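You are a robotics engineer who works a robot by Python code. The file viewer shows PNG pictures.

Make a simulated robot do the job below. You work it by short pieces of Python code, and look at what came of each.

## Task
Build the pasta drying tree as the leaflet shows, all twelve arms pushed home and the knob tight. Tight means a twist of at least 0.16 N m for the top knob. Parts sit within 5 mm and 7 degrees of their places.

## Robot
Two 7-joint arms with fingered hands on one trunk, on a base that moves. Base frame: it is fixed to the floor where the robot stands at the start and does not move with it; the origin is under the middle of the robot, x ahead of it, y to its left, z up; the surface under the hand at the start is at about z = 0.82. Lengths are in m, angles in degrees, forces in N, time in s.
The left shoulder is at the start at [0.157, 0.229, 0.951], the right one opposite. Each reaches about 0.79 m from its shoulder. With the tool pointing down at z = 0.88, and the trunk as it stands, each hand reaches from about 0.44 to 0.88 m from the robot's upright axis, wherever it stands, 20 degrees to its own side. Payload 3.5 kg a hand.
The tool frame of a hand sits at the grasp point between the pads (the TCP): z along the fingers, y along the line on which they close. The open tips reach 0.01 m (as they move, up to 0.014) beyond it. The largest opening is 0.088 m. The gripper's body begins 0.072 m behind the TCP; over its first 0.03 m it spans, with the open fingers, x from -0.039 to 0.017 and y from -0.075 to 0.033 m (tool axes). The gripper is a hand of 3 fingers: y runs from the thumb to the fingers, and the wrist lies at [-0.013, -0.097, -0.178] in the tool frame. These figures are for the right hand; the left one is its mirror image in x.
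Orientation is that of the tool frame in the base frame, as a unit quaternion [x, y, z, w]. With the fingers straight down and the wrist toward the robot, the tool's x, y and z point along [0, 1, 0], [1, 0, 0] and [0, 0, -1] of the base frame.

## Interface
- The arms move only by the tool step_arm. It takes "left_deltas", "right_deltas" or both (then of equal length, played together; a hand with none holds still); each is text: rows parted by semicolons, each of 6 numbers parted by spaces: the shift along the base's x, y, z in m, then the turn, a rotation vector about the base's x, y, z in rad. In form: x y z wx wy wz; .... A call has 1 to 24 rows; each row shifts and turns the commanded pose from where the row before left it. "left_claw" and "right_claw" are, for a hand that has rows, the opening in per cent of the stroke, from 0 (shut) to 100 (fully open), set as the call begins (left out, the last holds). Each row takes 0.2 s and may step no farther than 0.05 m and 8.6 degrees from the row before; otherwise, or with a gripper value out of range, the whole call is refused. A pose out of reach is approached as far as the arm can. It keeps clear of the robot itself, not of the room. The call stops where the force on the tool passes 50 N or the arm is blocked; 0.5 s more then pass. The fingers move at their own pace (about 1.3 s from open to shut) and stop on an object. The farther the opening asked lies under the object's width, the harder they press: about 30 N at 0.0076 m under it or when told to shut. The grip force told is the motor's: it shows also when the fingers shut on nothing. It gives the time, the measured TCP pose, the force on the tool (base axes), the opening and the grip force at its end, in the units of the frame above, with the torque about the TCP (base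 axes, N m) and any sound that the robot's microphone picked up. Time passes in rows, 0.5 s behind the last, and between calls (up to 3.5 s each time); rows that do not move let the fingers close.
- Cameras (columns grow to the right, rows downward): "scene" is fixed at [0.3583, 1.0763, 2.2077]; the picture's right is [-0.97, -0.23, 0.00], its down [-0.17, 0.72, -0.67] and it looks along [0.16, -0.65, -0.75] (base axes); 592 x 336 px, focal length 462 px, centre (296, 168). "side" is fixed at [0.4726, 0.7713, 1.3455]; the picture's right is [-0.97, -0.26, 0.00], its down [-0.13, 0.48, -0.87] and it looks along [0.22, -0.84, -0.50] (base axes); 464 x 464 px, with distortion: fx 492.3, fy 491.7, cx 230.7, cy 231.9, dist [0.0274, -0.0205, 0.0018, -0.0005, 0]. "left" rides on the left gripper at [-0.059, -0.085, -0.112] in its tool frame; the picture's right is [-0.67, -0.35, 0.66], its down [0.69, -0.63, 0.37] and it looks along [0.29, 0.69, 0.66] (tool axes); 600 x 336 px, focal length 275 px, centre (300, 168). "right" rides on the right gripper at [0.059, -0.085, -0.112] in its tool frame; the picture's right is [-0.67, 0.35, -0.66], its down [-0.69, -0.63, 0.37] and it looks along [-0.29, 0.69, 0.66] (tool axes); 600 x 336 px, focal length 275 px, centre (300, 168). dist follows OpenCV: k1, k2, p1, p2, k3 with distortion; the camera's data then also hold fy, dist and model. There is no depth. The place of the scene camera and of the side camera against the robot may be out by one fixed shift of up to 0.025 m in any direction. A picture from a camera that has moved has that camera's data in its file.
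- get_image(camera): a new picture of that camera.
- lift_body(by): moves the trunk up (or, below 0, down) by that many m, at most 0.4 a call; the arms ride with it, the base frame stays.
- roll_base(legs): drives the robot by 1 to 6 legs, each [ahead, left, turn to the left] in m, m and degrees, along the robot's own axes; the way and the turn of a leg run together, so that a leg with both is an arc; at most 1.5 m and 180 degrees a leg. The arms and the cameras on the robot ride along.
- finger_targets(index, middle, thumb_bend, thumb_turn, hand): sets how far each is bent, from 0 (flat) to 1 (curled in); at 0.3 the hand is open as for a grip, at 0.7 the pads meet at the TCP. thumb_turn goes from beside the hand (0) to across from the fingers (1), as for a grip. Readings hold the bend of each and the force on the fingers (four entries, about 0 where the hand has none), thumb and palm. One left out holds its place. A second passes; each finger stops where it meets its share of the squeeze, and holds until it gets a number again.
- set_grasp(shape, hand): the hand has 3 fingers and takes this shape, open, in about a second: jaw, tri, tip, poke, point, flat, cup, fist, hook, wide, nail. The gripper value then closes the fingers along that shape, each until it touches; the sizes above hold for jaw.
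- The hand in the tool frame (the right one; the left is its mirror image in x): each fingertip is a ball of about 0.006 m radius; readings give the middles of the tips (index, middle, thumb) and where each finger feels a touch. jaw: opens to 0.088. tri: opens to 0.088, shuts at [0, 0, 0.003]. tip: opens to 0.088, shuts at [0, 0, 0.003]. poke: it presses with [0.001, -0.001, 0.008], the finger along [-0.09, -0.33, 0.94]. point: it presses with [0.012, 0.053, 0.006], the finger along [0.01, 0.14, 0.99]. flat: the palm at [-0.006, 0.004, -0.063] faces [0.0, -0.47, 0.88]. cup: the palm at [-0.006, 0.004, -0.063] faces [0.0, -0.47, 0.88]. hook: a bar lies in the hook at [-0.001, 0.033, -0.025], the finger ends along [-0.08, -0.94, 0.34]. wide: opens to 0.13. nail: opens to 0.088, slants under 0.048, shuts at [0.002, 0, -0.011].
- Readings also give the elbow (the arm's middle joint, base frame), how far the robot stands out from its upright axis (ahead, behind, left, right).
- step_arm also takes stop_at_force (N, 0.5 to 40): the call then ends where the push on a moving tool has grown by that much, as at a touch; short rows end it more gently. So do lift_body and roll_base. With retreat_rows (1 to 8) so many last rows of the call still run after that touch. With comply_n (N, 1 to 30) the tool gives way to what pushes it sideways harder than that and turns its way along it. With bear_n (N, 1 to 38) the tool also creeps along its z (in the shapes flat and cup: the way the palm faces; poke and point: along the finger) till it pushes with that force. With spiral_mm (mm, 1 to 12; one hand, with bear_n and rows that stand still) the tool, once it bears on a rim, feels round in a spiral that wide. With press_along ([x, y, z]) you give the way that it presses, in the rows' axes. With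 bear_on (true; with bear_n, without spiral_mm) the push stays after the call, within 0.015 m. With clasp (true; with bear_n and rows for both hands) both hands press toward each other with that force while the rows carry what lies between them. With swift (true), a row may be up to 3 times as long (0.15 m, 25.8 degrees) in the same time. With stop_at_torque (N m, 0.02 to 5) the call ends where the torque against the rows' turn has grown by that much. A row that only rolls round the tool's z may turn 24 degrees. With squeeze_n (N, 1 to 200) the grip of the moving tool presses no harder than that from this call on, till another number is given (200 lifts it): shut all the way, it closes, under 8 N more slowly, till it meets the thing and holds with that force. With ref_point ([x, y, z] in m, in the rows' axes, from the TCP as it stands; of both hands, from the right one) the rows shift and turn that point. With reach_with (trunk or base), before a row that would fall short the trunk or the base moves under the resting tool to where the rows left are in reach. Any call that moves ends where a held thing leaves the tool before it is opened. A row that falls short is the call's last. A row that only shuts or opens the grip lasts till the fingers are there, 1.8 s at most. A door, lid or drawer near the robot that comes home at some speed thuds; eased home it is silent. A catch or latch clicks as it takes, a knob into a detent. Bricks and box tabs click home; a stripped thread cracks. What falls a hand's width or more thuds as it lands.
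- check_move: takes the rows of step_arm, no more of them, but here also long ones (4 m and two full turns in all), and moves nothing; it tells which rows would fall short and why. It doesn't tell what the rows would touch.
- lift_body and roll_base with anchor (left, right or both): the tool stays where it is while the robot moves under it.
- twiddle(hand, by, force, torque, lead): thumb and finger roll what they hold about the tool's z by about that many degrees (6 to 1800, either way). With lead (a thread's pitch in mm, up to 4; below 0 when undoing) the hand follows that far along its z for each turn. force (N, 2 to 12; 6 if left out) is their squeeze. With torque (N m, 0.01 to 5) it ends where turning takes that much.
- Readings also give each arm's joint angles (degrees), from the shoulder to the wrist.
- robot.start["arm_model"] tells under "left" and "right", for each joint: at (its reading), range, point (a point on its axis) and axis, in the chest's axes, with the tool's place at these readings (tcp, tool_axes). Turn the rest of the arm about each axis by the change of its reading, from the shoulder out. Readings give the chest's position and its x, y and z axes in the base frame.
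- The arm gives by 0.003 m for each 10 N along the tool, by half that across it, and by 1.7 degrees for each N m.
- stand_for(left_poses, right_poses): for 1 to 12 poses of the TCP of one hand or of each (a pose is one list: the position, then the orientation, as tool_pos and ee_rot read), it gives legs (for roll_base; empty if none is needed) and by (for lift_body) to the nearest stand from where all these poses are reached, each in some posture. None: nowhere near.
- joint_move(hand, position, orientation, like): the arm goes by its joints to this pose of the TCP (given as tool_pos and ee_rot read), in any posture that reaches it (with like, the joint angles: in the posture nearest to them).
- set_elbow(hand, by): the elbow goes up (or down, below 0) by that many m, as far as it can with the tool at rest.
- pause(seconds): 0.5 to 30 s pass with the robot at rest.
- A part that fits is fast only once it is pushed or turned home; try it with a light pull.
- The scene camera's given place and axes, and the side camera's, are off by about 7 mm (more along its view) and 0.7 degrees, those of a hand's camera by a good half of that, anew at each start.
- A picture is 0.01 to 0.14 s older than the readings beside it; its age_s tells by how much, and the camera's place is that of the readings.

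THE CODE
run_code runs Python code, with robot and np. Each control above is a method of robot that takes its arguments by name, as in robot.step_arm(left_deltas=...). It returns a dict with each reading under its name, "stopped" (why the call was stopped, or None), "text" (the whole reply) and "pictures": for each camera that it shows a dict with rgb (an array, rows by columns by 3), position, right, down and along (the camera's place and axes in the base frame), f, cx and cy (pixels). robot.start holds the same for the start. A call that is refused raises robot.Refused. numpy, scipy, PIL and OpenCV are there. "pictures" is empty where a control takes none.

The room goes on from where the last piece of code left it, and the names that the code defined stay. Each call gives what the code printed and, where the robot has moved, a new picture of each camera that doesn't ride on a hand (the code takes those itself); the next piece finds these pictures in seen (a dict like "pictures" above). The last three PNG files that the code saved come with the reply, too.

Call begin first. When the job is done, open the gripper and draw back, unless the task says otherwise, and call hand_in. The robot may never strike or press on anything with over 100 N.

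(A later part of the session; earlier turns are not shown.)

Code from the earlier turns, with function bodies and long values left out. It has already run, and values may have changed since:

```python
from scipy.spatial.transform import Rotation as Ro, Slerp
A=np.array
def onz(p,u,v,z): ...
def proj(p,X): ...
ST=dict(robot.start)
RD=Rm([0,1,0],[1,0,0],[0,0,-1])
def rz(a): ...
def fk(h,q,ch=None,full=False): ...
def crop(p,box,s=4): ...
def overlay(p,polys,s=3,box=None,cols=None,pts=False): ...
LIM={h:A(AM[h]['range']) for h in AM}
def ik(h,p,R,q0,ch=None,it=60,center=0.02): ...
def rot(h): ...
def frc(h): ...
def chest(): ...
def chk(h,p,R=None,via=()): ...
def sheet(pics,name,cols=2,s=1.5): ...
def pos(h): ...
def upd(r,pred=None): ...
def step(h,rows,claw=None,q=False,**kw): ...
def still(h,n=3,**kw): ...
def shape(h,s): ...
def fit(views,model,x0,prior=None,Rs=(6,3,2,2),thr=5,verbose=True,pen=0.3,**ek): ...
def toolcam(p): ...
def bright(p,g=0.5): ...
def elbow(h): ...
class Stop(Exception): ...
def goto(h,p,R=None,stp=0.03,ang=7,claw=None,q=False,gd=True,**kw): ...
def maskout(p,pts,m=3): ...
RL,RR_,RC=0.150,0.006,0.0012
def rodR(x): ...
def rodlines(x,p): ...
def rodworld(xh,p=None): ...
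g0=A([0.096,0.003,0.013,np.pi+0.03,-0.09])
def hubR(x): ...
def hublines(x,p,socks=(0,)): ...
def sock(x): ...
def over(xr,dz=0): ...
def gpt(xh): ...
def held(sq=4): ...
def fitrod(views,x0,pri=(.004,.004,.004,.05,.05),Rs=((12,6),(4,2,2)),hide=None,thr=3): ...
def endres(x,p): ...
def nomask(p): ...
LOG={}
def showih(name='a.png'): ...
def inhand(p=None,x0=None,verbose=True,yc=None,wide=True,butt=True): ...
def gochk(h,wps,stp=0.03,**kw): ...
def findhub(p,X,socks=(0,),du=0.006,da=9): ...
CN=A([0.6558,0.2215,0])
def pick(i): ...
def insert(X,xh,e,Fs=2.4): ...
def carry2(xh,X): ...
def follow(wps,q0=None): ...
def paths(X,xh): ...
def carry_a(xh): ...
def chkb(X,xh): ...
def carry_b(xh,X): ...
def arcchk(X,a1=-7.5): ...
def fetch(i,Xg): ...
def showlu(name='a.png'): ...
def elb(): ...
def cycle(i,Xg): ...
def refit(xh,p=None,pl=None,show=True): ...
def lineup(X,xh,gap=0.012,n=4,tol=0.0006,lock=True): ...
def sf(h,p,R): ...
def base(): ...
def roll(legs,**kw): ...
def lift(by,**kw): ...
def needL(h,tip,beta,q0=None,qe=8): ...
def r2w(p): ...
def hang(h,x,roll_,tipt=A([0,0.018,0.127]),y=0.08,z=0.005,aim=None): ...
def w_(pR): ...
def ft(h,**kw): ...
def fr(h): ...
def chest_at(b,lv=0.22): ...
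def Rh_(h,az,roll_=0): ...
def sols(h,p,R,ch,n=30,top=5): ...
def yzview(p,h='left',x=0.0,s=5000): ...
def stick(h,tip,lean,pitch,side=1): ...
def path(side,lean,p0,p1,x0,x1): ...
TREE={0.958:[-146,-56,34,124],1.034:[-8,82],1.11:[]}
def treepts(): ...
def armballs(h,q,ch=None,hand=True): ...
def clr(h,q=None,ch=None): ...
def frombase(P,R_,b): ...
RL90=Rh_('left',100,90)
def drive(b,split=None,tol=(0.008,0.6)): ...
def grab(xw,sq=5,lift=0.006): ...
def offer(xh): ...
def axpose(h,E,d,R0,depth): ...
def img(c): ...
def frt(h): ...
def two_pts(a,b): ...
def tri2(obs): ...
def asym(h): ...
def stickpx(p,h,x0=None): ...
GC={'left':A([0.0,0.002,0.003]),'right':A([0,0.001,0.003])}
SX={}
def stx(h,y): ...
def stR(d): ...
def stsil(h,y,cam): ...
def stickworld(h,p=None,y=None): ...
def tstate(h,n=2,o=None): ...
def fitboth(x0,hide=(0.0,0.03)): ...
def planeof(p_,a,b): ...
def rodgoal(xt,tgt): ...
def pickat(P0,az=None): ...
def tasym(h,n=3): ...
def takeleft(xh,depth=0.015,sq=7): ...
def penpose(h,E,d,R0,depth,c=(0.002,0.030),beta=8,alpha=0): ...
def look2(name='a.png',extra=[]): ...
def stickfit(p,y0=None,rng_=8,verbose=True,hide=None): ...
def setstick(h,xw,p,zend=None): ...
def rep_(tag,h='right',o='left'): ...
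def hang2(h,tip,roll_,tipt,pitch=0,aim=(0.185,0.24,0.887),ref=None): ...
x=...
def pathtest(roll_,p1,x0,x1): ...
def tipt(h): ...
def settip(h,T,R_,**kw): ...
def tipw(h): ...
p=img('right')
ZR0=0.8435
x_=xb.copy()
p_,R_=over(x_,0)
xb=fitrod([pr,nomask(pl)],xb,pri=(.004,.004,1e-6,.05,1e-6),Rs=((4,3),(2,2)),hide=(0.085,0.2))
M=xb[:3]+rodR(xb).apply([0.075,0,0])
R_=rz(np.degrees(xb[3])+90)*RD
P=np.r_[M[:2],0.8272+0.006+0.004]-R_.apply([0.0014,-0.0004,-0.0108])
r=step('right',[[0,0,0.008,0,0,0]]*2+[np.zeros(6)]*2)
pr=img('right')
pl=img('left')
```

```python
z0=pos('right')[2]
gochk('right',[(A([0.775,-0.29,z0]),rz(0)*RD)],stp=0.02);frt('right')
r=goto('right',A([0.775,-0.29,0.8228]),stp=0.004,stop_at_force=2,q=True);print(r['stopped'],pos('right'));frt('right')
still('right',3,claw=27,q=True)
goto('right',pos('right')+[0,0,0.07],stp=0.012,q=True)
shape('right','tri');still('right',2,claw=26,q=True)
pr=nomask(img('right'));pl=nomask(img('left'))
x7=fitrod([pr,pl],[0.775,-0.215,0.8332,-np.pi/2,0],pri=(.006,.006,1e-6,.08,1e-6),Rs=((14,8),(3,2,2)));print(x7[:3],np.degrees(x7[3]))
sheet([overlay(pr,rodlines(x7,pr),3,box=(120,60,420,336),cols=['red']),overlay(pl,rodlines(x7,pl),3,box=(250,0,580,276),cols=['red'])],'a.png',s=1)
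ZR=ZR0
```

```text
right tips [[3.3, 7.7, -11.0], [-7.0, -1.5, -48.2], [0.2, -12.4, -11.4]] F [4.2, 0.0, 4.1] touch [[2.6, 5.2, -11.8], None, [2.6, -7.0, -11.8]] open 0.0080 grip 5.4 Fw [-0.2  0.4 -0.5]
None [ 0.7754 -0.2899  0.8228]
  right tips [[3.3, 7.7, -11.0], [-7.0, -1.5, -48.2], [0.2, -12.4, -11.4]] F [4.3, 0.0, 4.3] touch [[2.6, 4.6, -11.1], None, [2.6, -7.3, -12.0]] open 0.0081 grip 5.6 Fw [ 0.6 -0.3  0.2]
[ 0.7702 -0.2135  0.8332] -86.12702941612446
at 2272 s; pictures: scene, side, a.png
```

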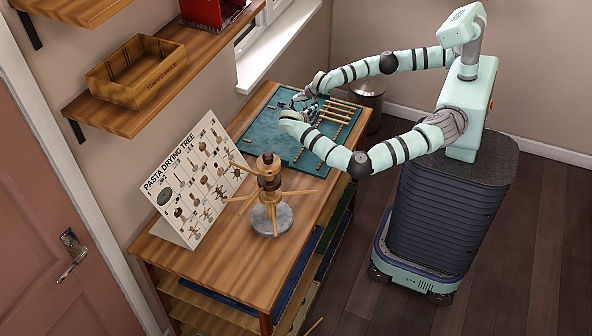

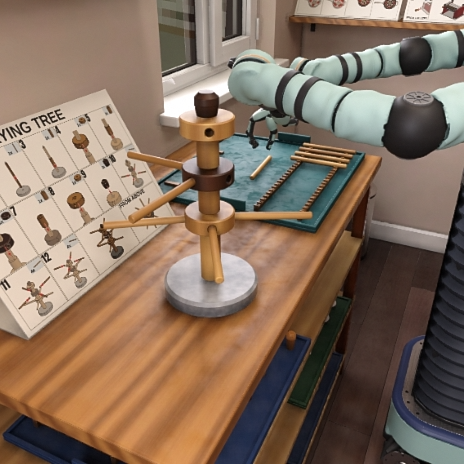

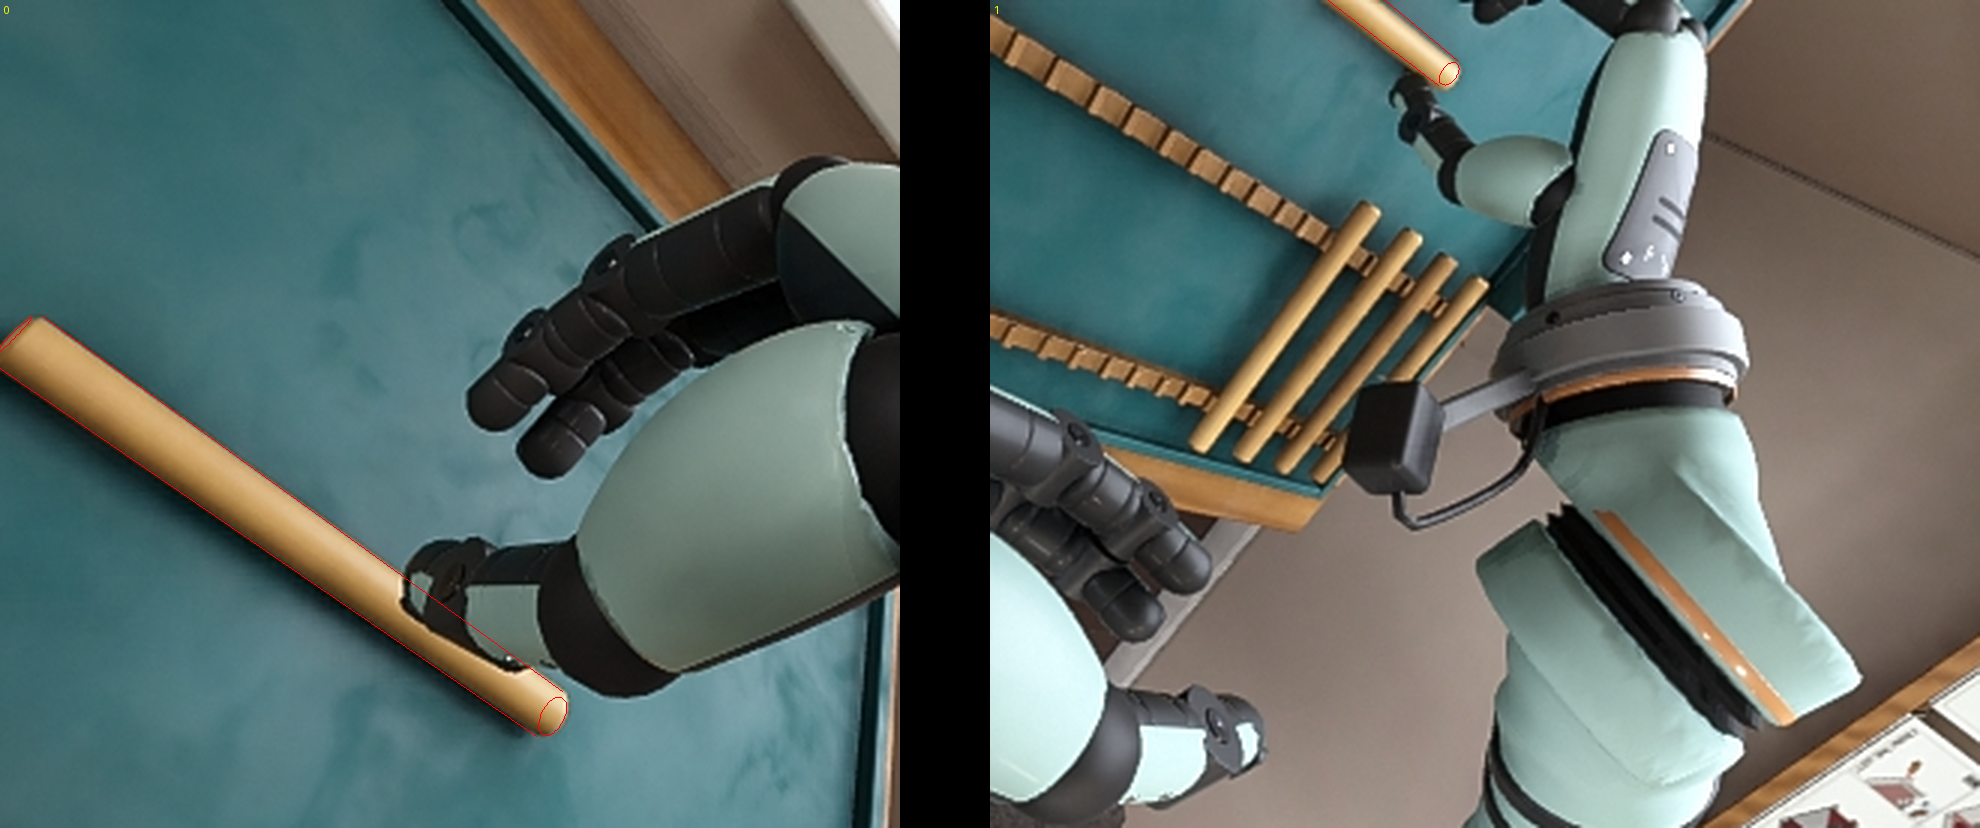

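```python
print(TREE, LIM['left'].tolist(), chest()[0], CN)
def axat(h,az,z,r=0.16,roll_=90):
    R_=Rh_(h,az,roll_);return np.r_[CN[:2],z]+rz(az).apply([r,0,0]),R_
for az,z,bs in [(172,1.0356,[(-0.25,0,0),(-0.2,-0.1,0),(-0.15,0.15,0),(-0.15,-0.25,0)]),(262,1.0356,[(0.113,-0.36,0),(0.0,-0.45,0),(0,-0.36,0),(0.0,-0.4,25)]),(127,1.1115,[(0,0.2,0),(0,0.35,0),(-0.1,0.1,0)]),(217,1.1115,[(-0.1,-0.36,0),(-0.2,-0.3,0)])]:
    for b in bs:
        P,R_=axat('left',az,z);print(az,b);sols('left',P,R_,chest_at(b),n=14,top=2)
```

```text
{0.958: [-146, -56, 34, 124], 1.034: [-8, 82], 1.11: []} [[-66.0, 170.0], [-23.0, 147.0], [-147.0, 147.0], [2.0, 144.0], [-164.0, 164.0], [-164.0, 164.0], [-172.0, 172.0]] [ 0.1307 -0.3605  1.1459] [0.6558 0.2215 0.    ]
172 (-0.25, 0, 0)
   53 [  88.   58.  -79.   77.   70.  -46. -119.] [0.08 0.4  1.17]
   29 [  88.   58.  -79.   77. -135.   47.   37.] [0.08 0.41 1.17]
172 (-0.2, -0.1, 0)
   47 [  89.   76.  -88.   89.   73.  -35. -125.] [0.06 0.37 1.2 ]
   42 [  74.   74.  -65.   88.   74.  -45. -130.] [0.06 0.38 1.15]
172 (-0.15, 0.15, 0)
   43 [  61.   29.  -33.  101.   51. -101. -104.] [0.18 0.47 1.  ]
   38 [ 114.   49. -109.  102.   60.  -58.  -67.] [0.19 0.48 1.26]
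172 (-0.15, -0.25, 0)
   61 [  48.   85.  -38.   82. -103.   42.  -10.] [0.03 0.27 1.14]
   57 [ 65.  90. -64.  83. -89.  31.  -8.] [0.04 0.27 1.18]
262 (0.113, -0.36, 0)
   25 [  53.    2.   19.   95.  -12. -136.  -86.] [ 0.41 -0.14  0.94]
   23 [ 53.   5.  16.  95.  65. 141. -11.] [ 0.41 -0.13  0.94]
262 (0.0, -0.45, 0)
   49 [  92.   54.  -88.   51.   87. -110.  -43.] [ 0.34 -0.07  1.17]
   45 [ 69.  28.   4.  50. 108. 119.  26.] [ 0.35 -0.13  1.05]
262 (0, -0.36, 0)
   35 [  70.   16.    8.   55.    2. -129.  -67.] [ 0.35 -0.1   1.03]
   33 [ 72.  10.  21.  55.  81. 120.  21.] [ 0.35 -0.13  1.03]
262 (0.0, -0.4, 25)
127 (0, 0.2, 0)
   33 [  54.   59.  -18.  111. -120.   81.  -25.] [0.26 0.66 1.06]
   32 [  66.   74.  -40.  112. -102.   59.  -17.] [0.25 0.68 1.14]
127 (0, 0.35, 0)
   34 [  91.   57.  -66.  110. -119.   52.   14.] [0.33 0.75 1.18]
   34 [ 107.   61.  -87.  110. -111.   37.   24.] [0.32 0.74 1.25]
127 (-0.1, 0.1, 0)
   67 [ 71.  68. -41.  77. -88.  70. -54.] [0.18 0.56 1.14]
   53 [101.  76. -94.  78. -46.  49. -65.] [0.17 0.56 1.23]
217 (-0.1, -0.36, 0)
   40 [ 59.  21.  27.  93. 124. 116. -29.] [ 0.22 -0.05  0.99]
   34 [ 116.   83. -113.   94.   76.  -71.  -74.] [0.13 0.11 1.27]
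217 (-0.2, -0.3, 0)
   62 [ 75.  48. -32.  64.  52. -98. -97.] [0.14 0.09 1.11]
   55 [102.  61. -92.  65.  78. -76. -83.] [0.12 0.1  1.22]
at 2272 s; pictures: none, as the robot has not moved
```

```python
def takeleft(xh,depth=0.036,sq=8):
    xw=rodworld(xh,LOG['ih']);d=rodR(xw).apply([1,0,0]);off=np.zeros(3)
    gochk('left',[axpose('left',xw[:3],d,RL90,-0.025)],stp=0.025)
    p=img('right');xh,q=inhand(p,xh,yc=LOG['yc'],wide=False,verbose=False);xw=rodworld(xh,p);d=rodR(xw).apply([1,0,0])
    for k in range(4):
        P,R_=axpose('left',xw[:3],d,RL90,depth);goto('left',P+R_.apply(off),R_,stp=0.012,stop_at_force=2.5,q=True)
        still('left',1,claw=0,squeeze_n=4,q=True);still('left',2,claw=0,squeeze_n=4,q=True);a,t=tasym('left');print('  left asym',a,None if t is None else t.round(1).tolist(),'right z %.1f'%(gpt(xh)[2]*1000))
        if a is not None and abs(a+0.5)<1.8: still('left',2,claw=0,squeeze_n=sq,q=True);return xh
        if not held(4): raise Stop('right hold')
        still('left',2,claw=24,q=True);off[0]-=0 if a is None else (a+0.5)*0.00035
    raise Stop('asym')
print(ST['left_shape'],ST['left_opening'])
xh=pick(8); xh=offer(xh); showih('a.png')
```

```text
tri 0.0177
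  rod 8 off mm [-0.6  0.2  0. ] 0.41 [0.42, 0.64]
  before closing: off mm [1.8 0.9 0.5] ends [1.11, 0.46]
  grip: TCP z 0.8473 touch z [3.8 2.9 3.3] yc -0.1 image z 3.2 tip [77.3 -0.6  3.7] az,el [-0.4 -0.4] [0.14, 0.22] [3.4, 1.6, 5.3]
  grip: TCP z 0.8533 touch z [3.9 3.1 3. ] yc -0.0 image z 3.1 tip [77.1 -3.5  4.8] az,el [-2.5 -1.2] [0.22, 0.17] [3.1, 1.9, 5.0]
in hand: tip [77.7 -2.7  5.2] grip yz [-0.1  3.6] az,el -1.93 -1.18 ends [0.05, 0.13] scores 35.0 17.0 4.6
at 2292 s; pictures: scene, side, a.png
```

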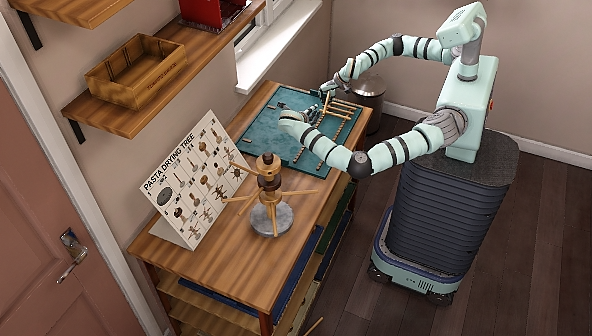

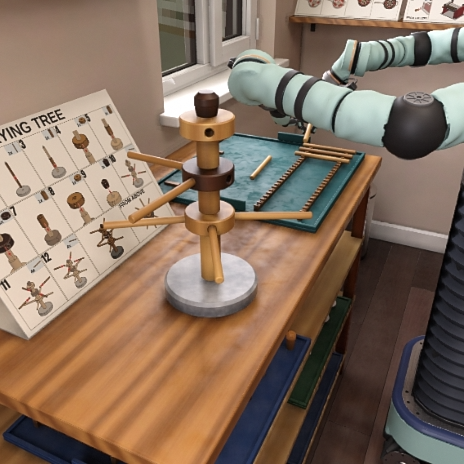

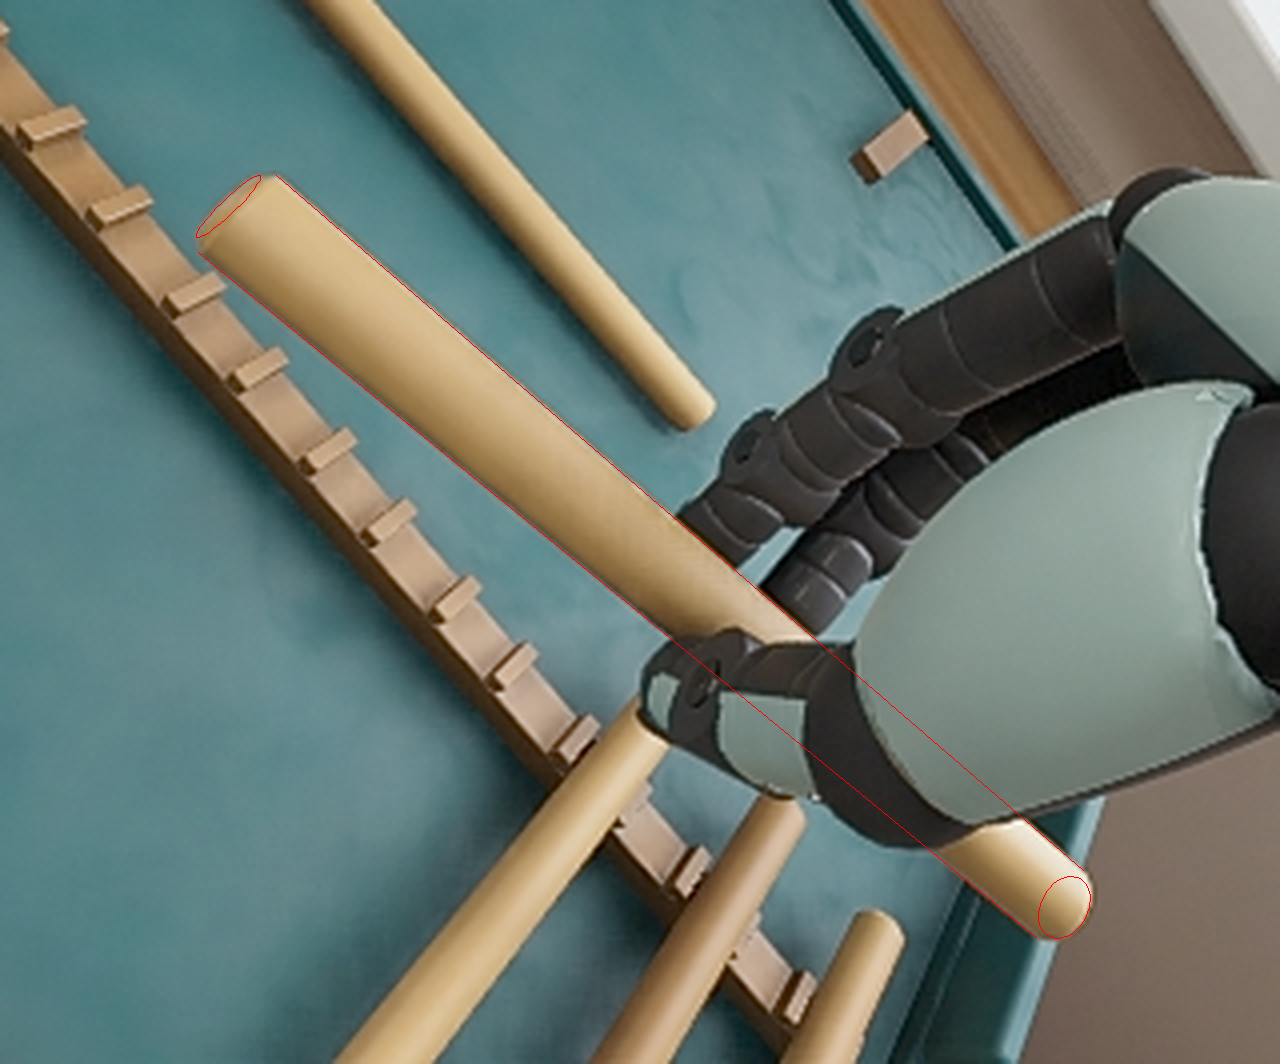

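```python
xh=takeleft(xh,0.036,8);frt('left')
GC['left']=A([0,0.0016,0.003]);SX['left']=A([0,0,36.])
still('right',2,claw=40,q=True);goto('right',pos('right')+[0,-0.01,0.03],stp=0.012,q=True,stop_at_force=3);frt('left')
x,p,pl=fitboth(None,hide=(0.0,0.055));print(x)
sheet([overlay(bright(pl,0.7),rodlines(x,pl),3,box=(270,100,570,336),cols=['red']),overlay(bright(p,0.7),rodlines(x,p),3,box=(100,50,400,316),cols=['red'])],'a.png',s=1)
print(SX['left']);g0,s0=GC['left'].copy(),SX['left'].copy();setstick('left',x,pl);GC['left'],SX['left']=g0,s0
```

```text
left asym -2.533333333333333 [[-2.0, 3.2, 2.2], [5.8, 5.8, 4.0], [1.6, -5.2, 3.4]] right z 3.9
  left asym -5.0 [[-3.3, 1.9, 3.2], [5.0, 6.9, 4.1], [2.3, -4.7, 2.9]] right z 3.9
  left asym -3.233333333333333 [[-2.9, 0.6, 4.3], [6.3, 3.9, 4.1], [1.1, -7.2, 2.8]] right z 3.9
  left asym 1.666666666666667 [[-4.8, 6.5, 3.0], [2.8, 4.9, 3.0], [-1.0, -4.1, 2.9]] right z 3.9
Traceback (most recent call last):
  File "code291", line 1, in <module>
    xh=takeleft(xh,0.036,8);frt('left')
  File "code290", line 11, in takeleft
    raise Stop('asym')
Stop: asym
at 2317 s; pictures: scene, side
```

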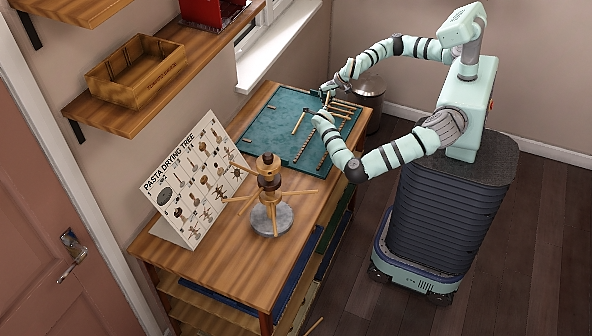

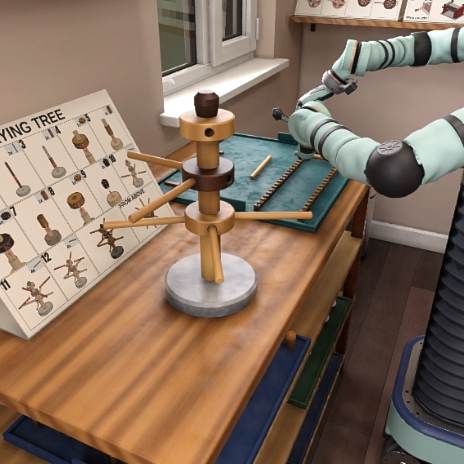

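```python
print(held(4));frt('right')
still('left',1,claw=0,squeeze_n=4,q=True);still('left',2,claw=0,squeeze_n=4,q=True);a,t=tasym('left',5);print(a,t.round(1).tolist());frt('left');frt('right')
p=img('right');pl=img('left')
sheet([crop(bright(pl,0.7),(270,100,570,336),3),crop(bright(p,0.7),(100,50,400,316),3)],'a.png',s=1)
```

```text
True
  right tips [[8.0, 8.4, 4.4], [-8.6, 8.6, 3.7], [-0.3, -11.2, 2.9]] F [2.9, 2.2, 5.2] touch [[6.3, 4.7, 4.2], [-7.9, 5.1, 3.3], [0.2, -7.3, 3.2]] open 0.0061 grip 5.1 Fw [ 0.5  0.7 -0.6]
8.881784197001252e-16 [[-4.9, 6.0, 4.1], [3.8, 6.0, 2.9], [0.2, -4.3, 2.7]]
  left tips [[-6.7, 9.5, 3.7], [7.5, 8.2, 2.8], [-0.3, -8.4, 3.0]] F [2.7, 2.5, 5.0] touch [[-4.4, 5.8, 3.5], [3.2, 5.9, 2.7], [0.4, -4.2, 3.0]] open 0.0026 grip 4.2 Fw [ 0.1 -0.3  0.1]
  right tips [[8.0, 8.4, 4.4], [-8.6, 8.6, 3.7], [-0.3, -11.2, 2.9]] F [2.8, 2.3, 5.1] touch [[7.7, 4.2, 3.6], [-8.2, 5.6, 2.9], [0.1, -6.5, 2.7]] open 0.0061 grip 4.5 Fw [-1.1 -0.6  0.1]
at 2320 s; pictures: scene, side, a.png
```

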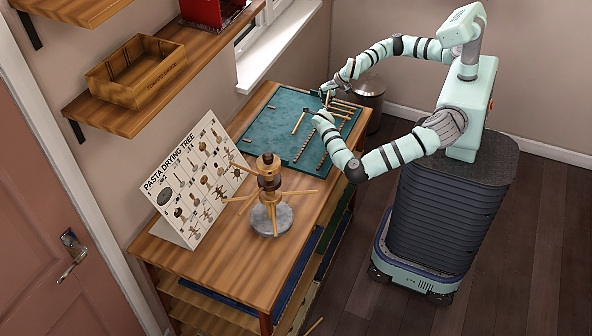

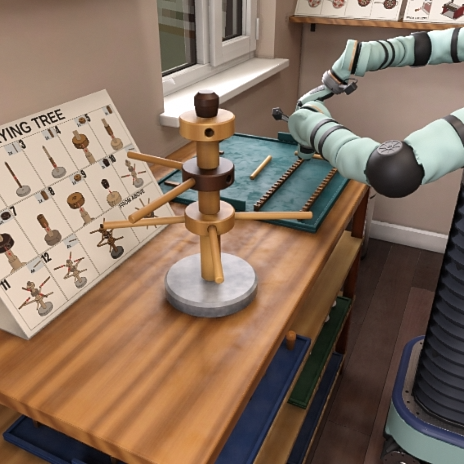

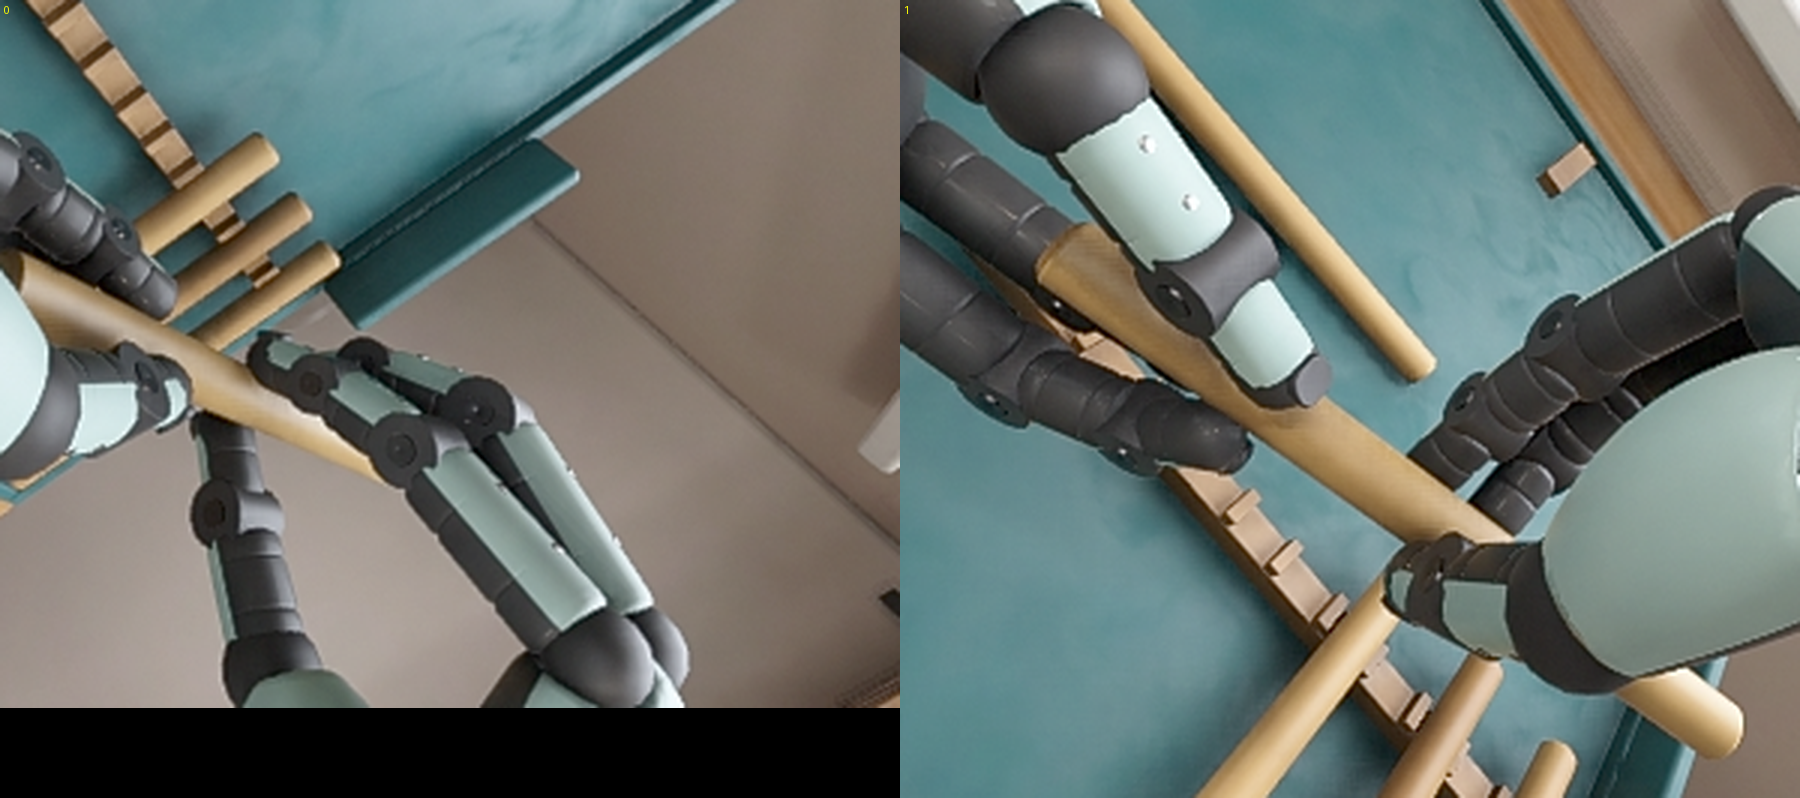

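```python
still('left',2,claw=0,squeeze_n=8,q=True)
GC['left']=A([0,0.0016,0.003]);SX['left']=A([0,0,36.])
still('right',2,claw=40,q=True);goto('right',pos('right')+[0,-0.01,0.03],stp=0.012,q=True,stop_at_force=3);frt('left')
x,p,pl=fitboth(None,hide=(0.0,0.055));print(x)
sheet([overlay(bright(pl,0.7),rodlines(x,pl),3,box=(270,100,570,336),cols=['red']),overlay(bright(p,0.7),rodlines(x,p),3,box=(100,50,400,316),cols=['red'])],'a.png',s=1)
print(SX['left']);g0,s0=GC['left'].copy(),SX['left'].copy();setstick('left',x,pl);GC['left'],SX['left']=g0,s0
```

```text
left tips [[-6.9, 8.4, 4.8], [8.6, 7.2, 3.1], [-0.1, -7.2, 2.8]] F [7.7, 5.2, 7.9] touch [[-4.7, 6.7, 3.1], [4.5, 6.0, 3.9], [-0.2, -2.6, 2.3]] open 0.0029 grip 7.8 Fw [-0.  -0.3 -0.6]
[ 0.6618 -0.295   0.9149 -1.3427  0.0788]
[-0.3051 -2.2724 36.    ]
  stick left grip [-1.9  2.3  3. ] tilt,overlap [ 0.3 -2.8 35.9] tip [ -1.3  -3.3 116.9] wrist->tip 0.3098
at 2324 s; pictures: scene, side, a.png
```

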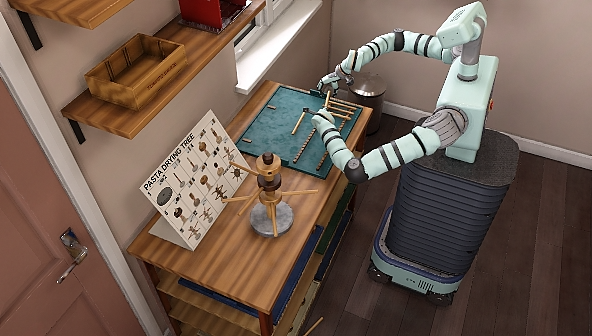

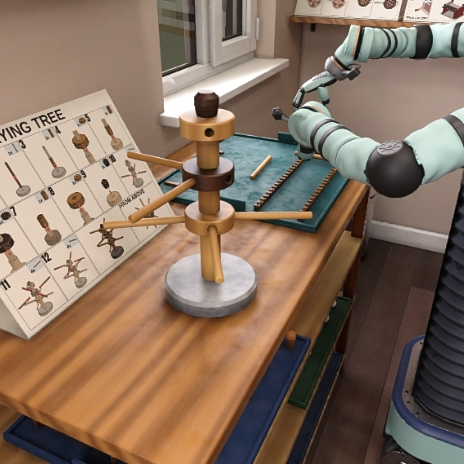

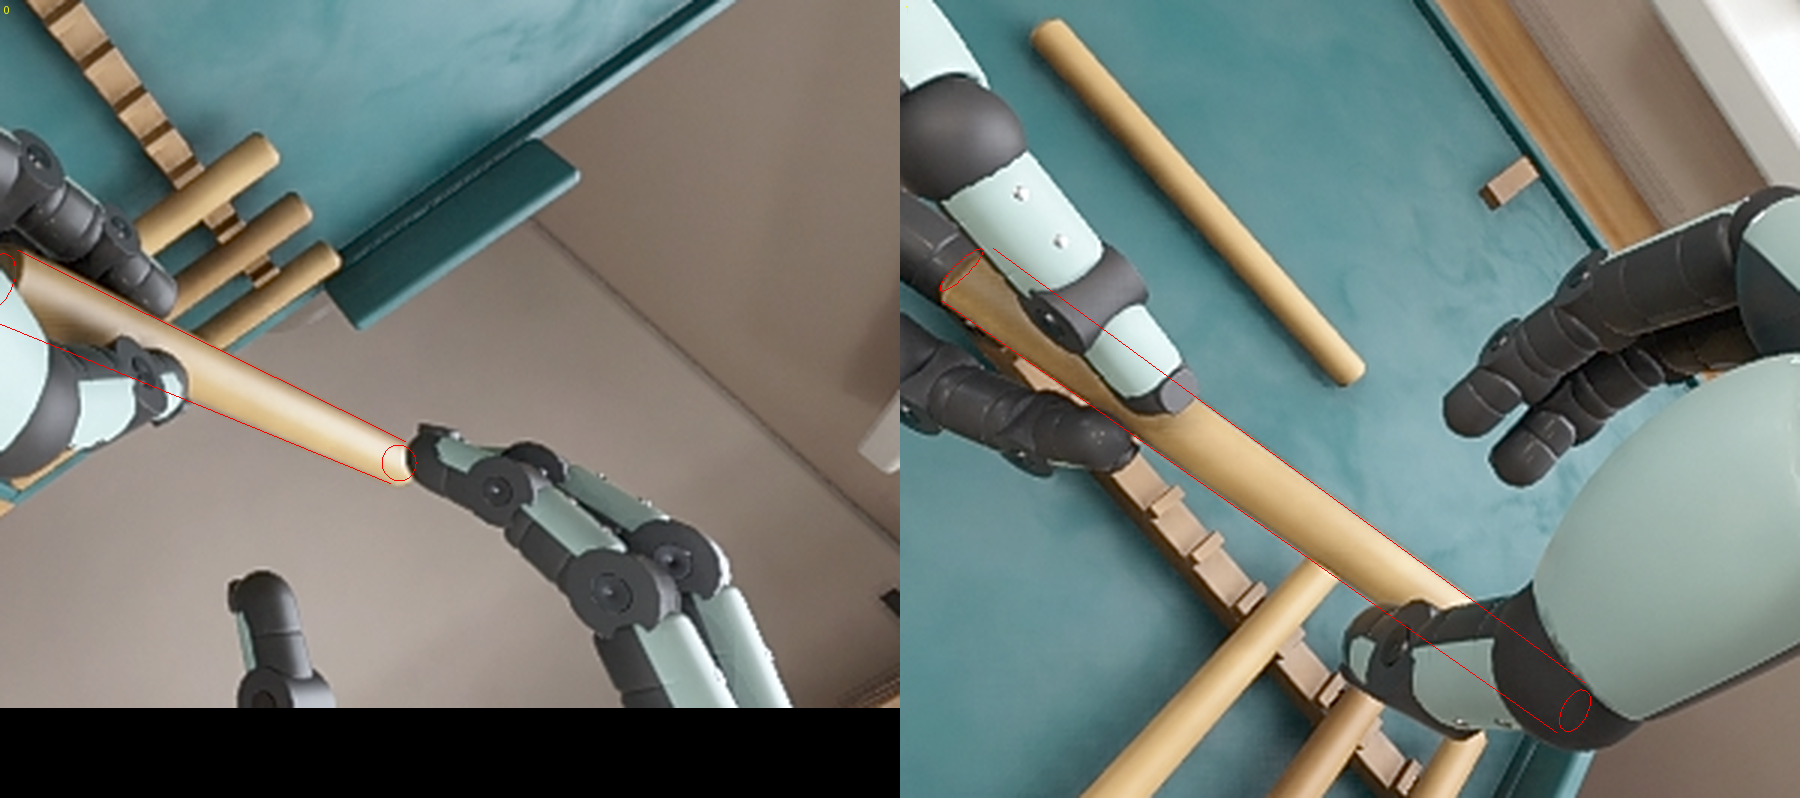

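```python
ps=img('scene')
print('bin foot',onz(ps,1105/3,405/3,0).round(2),'wall foot',onz(ps,1200/3,352/3,0).round(2),onz(ps,1700/3,500/3,0).round(2))
print([k for k in ST if 'out' in k or 'stand' in k],[ST[k] for k in ST if 'out' in k or 'stand' in k])
print(A(ST['left_joint angles']).round(),A(ST['right_joint angles']).round(),pos('left'),pos('right'))
B262=(0.0,-0.45,0)
def simpath(h,W,q0,ch,n=6):
    q=A(q0,float)
    for (p0,R0_),(p1,R1) in zip(W[:-1],W[1:]):
        for t in np.linspace(0,1,n+1)[1:]:
            q,e,m=ik(h,p0+(p1-p0)*t,Ro.from_rotvec((R1*R0_.inv()).as_rotvec()*t)*R0_,q,ch,it=30)
        print('  ',p1.round(3),'e %.4f m %.0f'%(e,m),q.round(),'elbow',fk(h,q,ch,True)[2][3].round(2),'clr',clr(h,q,ch))
    return q
ch=chest_at(B262);c=base();sh=np.r_[A(B262[:2])-c[:2],0]
W=[(pos('left')+sh+[0,0,0.08],rot('left')),(A([0.62,-0.35,1.02]),Rh_('left',135,90)),(A([0.65,-0.25,1.035]),Rh_('left',180,90)),(A([0.65,-0.12,1.035]),Rh_('left',225,90)),axat('left',262,1.0356,0.22),axat('left',262,1.0356,0.128)]
simpath('left',W,ST['left_joint angles'],ch)
```

```text
bin foot [ 0.66 -1.22  0.  ] wall foot [ 0.51 -1.49  0.  ] [-0.61 -1.47  0.  ]
['stands out', "left joints allow a turn about the tool's z of", "right joints allow a turn about the tool's z of", 'right hand out of reach, approached as far as the arm can', 'left hand out of reach, approached as far as the arm can'] [[0.622, 0.265, 0.482, 0.374], [210.0, -110.0], [90.0, -120.0], 'row 1', 'row 6 (row 6: joint 3, 6 at its end (1 is at the shoulder); short by 0.007 m and 0.0 degrees)']
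[ 56.  48. -50.  93. -95.  52. -56.] [ 82.  36. -63.  95.  77. -96.  94.] [ 0.6674 -0.3273  0.92  ] [ 0.6799 -0.3803  0.9553]
   [ 0.62 -0.35  1.02] e 0.0000 m 40 [  68.   59.  -54.  102. -124.   50.    1.] elbow [ 0.3  -0.02  1.1 ] clr (np.float64(0.228), np.float64(0.125))
   [ 0.65  -0.25   1.035] e 0.0001 m 5 [  93.   63.  -84.  106. -159.   70.   63.] elbow [ 0.31 -0.03  1.19] clr (np.float64(0.28), np.float64(0.14))
   [ 0.65  -0.12   1.035] e 0.0000 m 21 [ 116.   53. -120.   89. -143.   84.   90.] elbow [ 0.33 -0.1   1.27] clr (np.float64(0.266), np.float64(0.14))
   [0.625 0.004 1.036] e 0.0000 m 26 [ 108.   49. -121.   59. -136.  102.   83.] elbow [ 0.35 -0.11  1.23] clr (np.float64(0.176), np.float64(0.141))
   [0.638 0.095 1.036] e 0.0000 m 30 [ 101.   51. -117.   44. -134.   92.   74.] elbow [ 0.35 -0.09  1.2 ] clr (np.float64(0.113), np.float64(0.141))
at 2324 s; pictures: none, as the robot has not moved
```

```python
def lheld(h='left',sq=8):
    f=ST[h+'_finger forces'];return f[4]>0.55*sq and f[0]>0.2*sq and f[1]>0.2*sq
gochk('right',[(pos('right')+[0,-0.03,0.04],rot('right')),(A([0.66,-0.66,1.02]),rz(-10)*RD)])
gochk('left',[(pos('left')+[0.03,0,0.09],rot('left'))],stp=0.02);stickfit(img('left'),rng_=4)
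drive(B262);print(pos('left'));stickfit(img('left'),rng_=4);frt('left')
W=[(A([0.66,-0.37,1.02]),Rh_('left',135,90)),(A([0.70,-0.27,1.02]),Rh_('left',180,90)),(A([0.67,-0.14,1.035]),Rh_('left',225,90)),axat('left',262,1.0356,0.24)]
print(chk('left',*W[-1],via=W[:-1]))
```

```text
stick left tilt x,y -2.8 -2.3 tip [ -5.6  -3.  116.8] score 7.7
base [-0.001 -0.452 -0.1  ]  []
[ 0.5839 -0.4151  1.0087]
  stick left tilt x,y -3.0 -2.2 tip [ -5.9  -2.8 116.8] score 7.5
  left tips [[-6.8, 8.7, 4.0], [7.1, 7.8, 2.5], [-0.2, -8.6, 3.3]] F [8.4, 6.6, 6.9] touch [[-4.6, 6.8, 3.8], [3.8, 6.0, 5.3], [0.3, -2.1, 3.0]] open 0.0020 grip 8.6 Fw [-0.4 -0.3 -1.1]
every row is in reach
at 2333 s; pictures: scene, side
```

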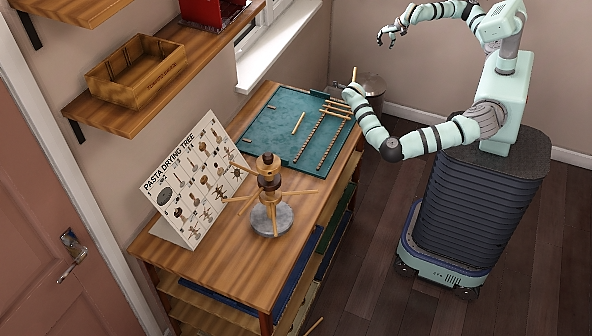

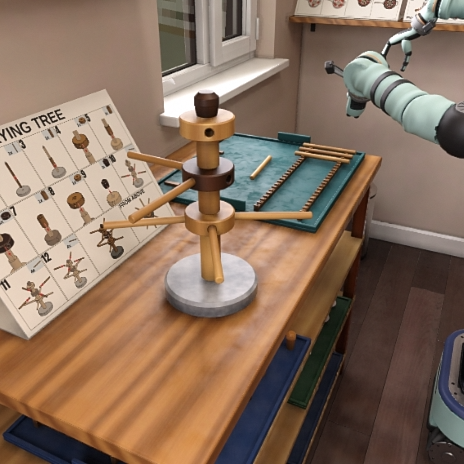

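```python
for w in W:
    goto('left',*w,stp=0.02,ang=6,q=True);stickfit(img('left'),rng_=4)
    if not lheld(): raise Stop('hold')
print(A(ST['left_joint angles']).round(),elbow('left'),clr('left'));frt('left')
pl=img('left');X0=A([0.656,0.219,1.0356,-98,0,0]);
p2=maskout(pl,np.concatenate(rodlines(stickworld('left',pl),pl)),2)
X,sc=findhub(p2,X0);print(X,sc)
overlay(bright(pl,0.7),hublines(X,pl)+rodlines(stickworld('left',pl),pl),5,box=(300,130,560,336),cols=['red']).save('a.png')
```

```text
stick left tilt x,y -0.7 -1.3 tip [ -1.5  -0.9 117. ] score 9.2
  stick left tilt x,y -0.3 0.1 tip [ -0.6   1.8 117. ] score 8.0
  stick left tilt x,y 0.0 1.9 tip [  0.    5.4 116.9] score 8.7
  stick left tilt x,y 0.4 1.9 tip [  0.7   5.4 116.9] score 8.1
[ 105.   49. -113.   62. -144.  108.   82.] [ 0.349  -0.1044  1.2272] (np.float64(0.195), np.float64(0.144))
  left tips [[-6.8, 8.7, 4.0], [7.1, 7.8, 2.5], [0.0, -7.7, 3.4]] F [7.3, 4.8, 7.2] touch [[-5.0, 6.1, 4.2], [4.3, 6.2, 2.7], [0.6, -3.1, 2.3]] open 0.0008 grip 8.2 Fw [-0.6 -0.3 -1.3]
[  0.6558   0.2225   1.034  -99.9018   0.001    0.0007] (np.float64(4.81), np.float64(5.77))
at 2342 s; pictures: scene, side, a.png
```

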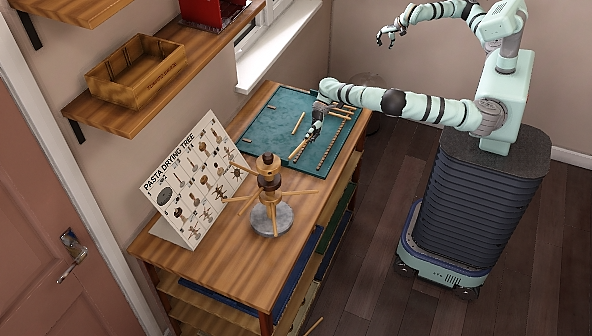

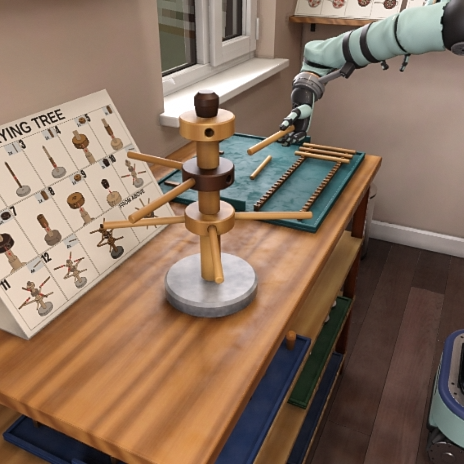

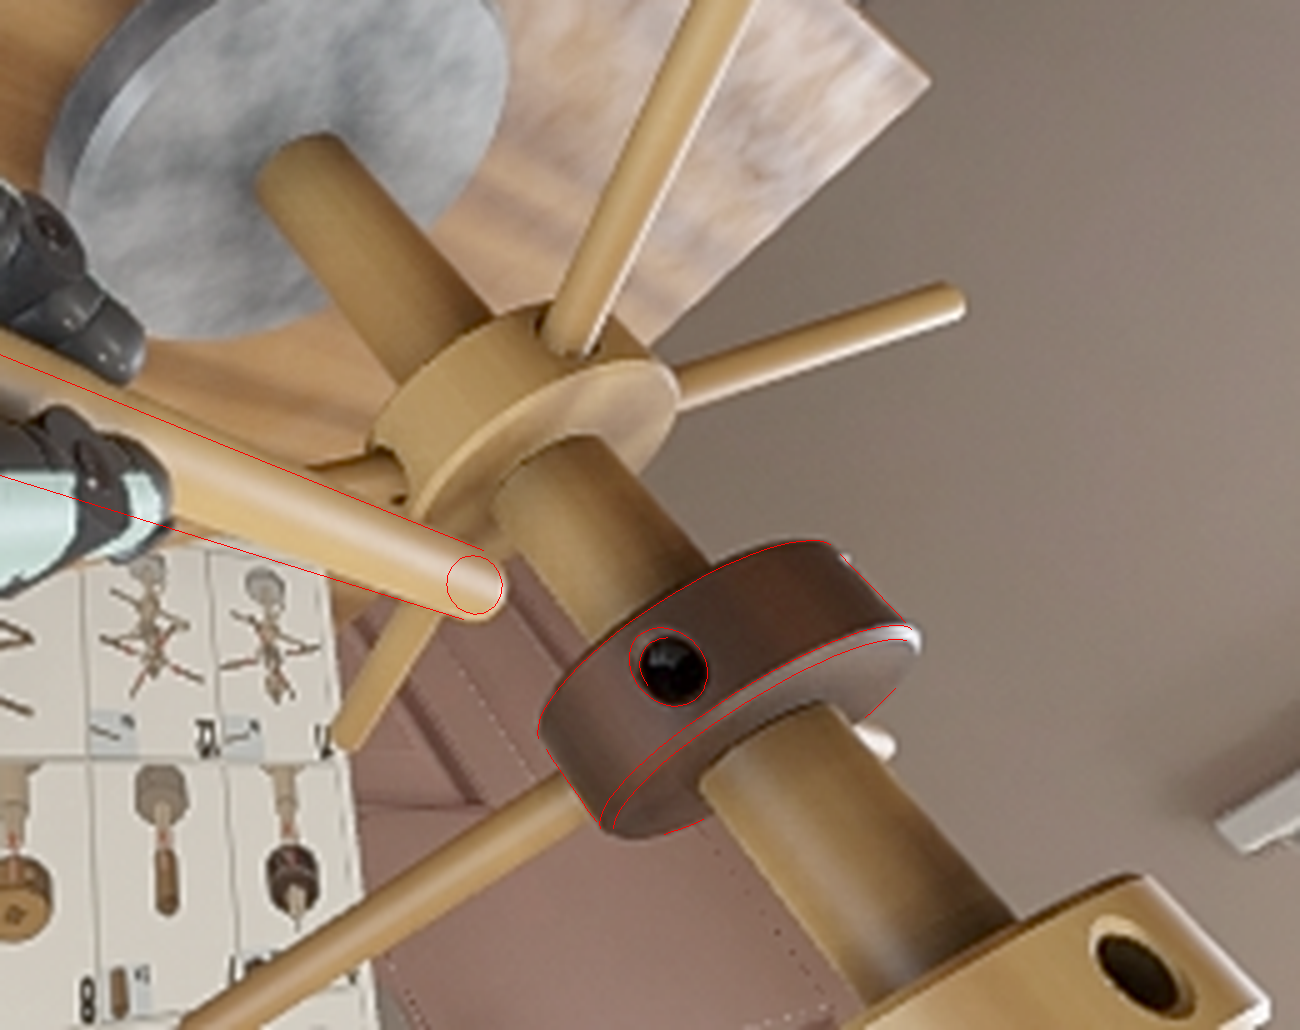

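```python
def stickfit2(p,rng_=3,verbose=True,s1=None):
    h=p['cam'];y,tip=stickfit(p,rng_=rng_,verbose=False);q=toolcam(p);q.pop('mask',None);cam=q['position'];s0=y[2]/1000+0.016
    P,T,s=stsil(h,y,cam);e=s>RL-0.002;k=np.r_[np.where(s>s0)[0],np.where(e)[0],np.where(e)[0]]
    b0,d0=stx(h,y);M0=stR(d0);Pl,Tl=(P[k]-b0)@M0,T[k]@M0
    def m(z,p_):
        b,d=stx(h,[*z[:2],y[2]]);M=stR(d);return b+[0,z[2]/1000,0]+Pl@M.T,Tl@M.T
    z=fit([q],m,np.r_[y[:2],0],prior=[3,3,1.0],Rs=(2.5,2,1.5),verbose=False,thr=2)
    y[:2]=z[:2];SX[h]=y;GC[h]=GC[h]+[0,z[2]/1000,0];GC[h][1]=np.clip(GC[h][1],-0.001,0.005)
    if verbose: print('  stick',h,'tilt %.1f %.1f'%tuple(y[:2]),'gy %.1f'%(GC[h][1]*1000),'tip',(tipt(h)*1000).round(1))
    return y,tipt(h)
def axgoal(h,X,gap,e=None):
    """hand pose: stick on the socket's axis, tip 'gap' before the mouth"""
    dI=-hubR(X).apply([1,0,0]);R0_=Rh_(h,X[3],90);d=stx(h,SX[h])[1];R_=Ro.align_vectors([dI],[R0_.apply(d)])[0]*R0_
    return sock(X)-dI*gap-R_.apply(tipt(h)),R_
def axlook(h,X,lock=True,du=0.003,da=2.3):
    p=img(h);stickfit2(p,verbose=False);xs=stickworld(h,p);p2=maskout(p,np.concatenate(rodlines(xs,p)),2)
    X2,sc=findhub(p2,X,du=du,da=da);T=xs[:3]+rodR(xs).apply([RL,0,0]);Rh=hubR(X2);e=Rh.inv().apply(T-sock(X2));dd=Rh.inv().apply(-rodR(xs).apply([1,0,0]))
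    print('  hub',X2[:4].round(4),'tip (gap,side,up)',(e*1000).round(1),'angles',np.degrees(dd[1:]).round(1),'tilt',SX[h][:2].round(1),'gy %.1f'%(GC[h][1]*1000))
    LOG['ax']=(h,X2,p);return X2,e,dd,p
def axshow(name='a.png'):
    h,X,p=LOG['ax'];c=proj(p,[sock(X)])[0].astype(int);box=(c[0]-90,c[1]-60,c[0]+60,min(336,c[1]+60))
    sheet([crop(bright(p,0.7),box,6),overlay(bright(p,0.7),hublines(X,p)+rodlines(stickworld(h,p),p),6,box=box,cols=['red'])],name,s=1)
for k in range(3):
    stickfit2(img('left'));upd(robot.pause(seconds=1.5))
goto('left',*axgoal('left',X,0.04),stp=0.012,ang=3,q=True,stop_at_force=3)
X,e,dd,p=axlook('left',X)
goto('left',*axgoal('left',X,0.012),stp=0.008,ang=3,q=True,stop_at_force=3)
X,e,dd,p=axlook('left',X);axshow()
```

```text
stick left tilt 0.4 1.2 gy 3.0 tip [  0.8   5.4 117. ]
  stick left tilt 0.4 1.1 gy 3.1 tip [  0.8   5.4 117. ]
  stick left tilt 0.3 0.3 gy 3.3 tip [  0.5   3.8 117. ]
  hub [  0.6549   0.2229   1.0343 -99.4723] tip (gap,side,up) [40.2  0.3  0.6] angles [-0.5 -1.4] tilt [ 0.5 -1.3] gy 5.0
  hub [  0.6548   0.2227   1.0346 -99.7672] tip (gap,side,up) [11.6  1.5  0.2] angles [-0.1  0.1] tilt [ 0.5 -0.9] gy 4.2
at 2351 s; pictures: scene, side, a.png
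```

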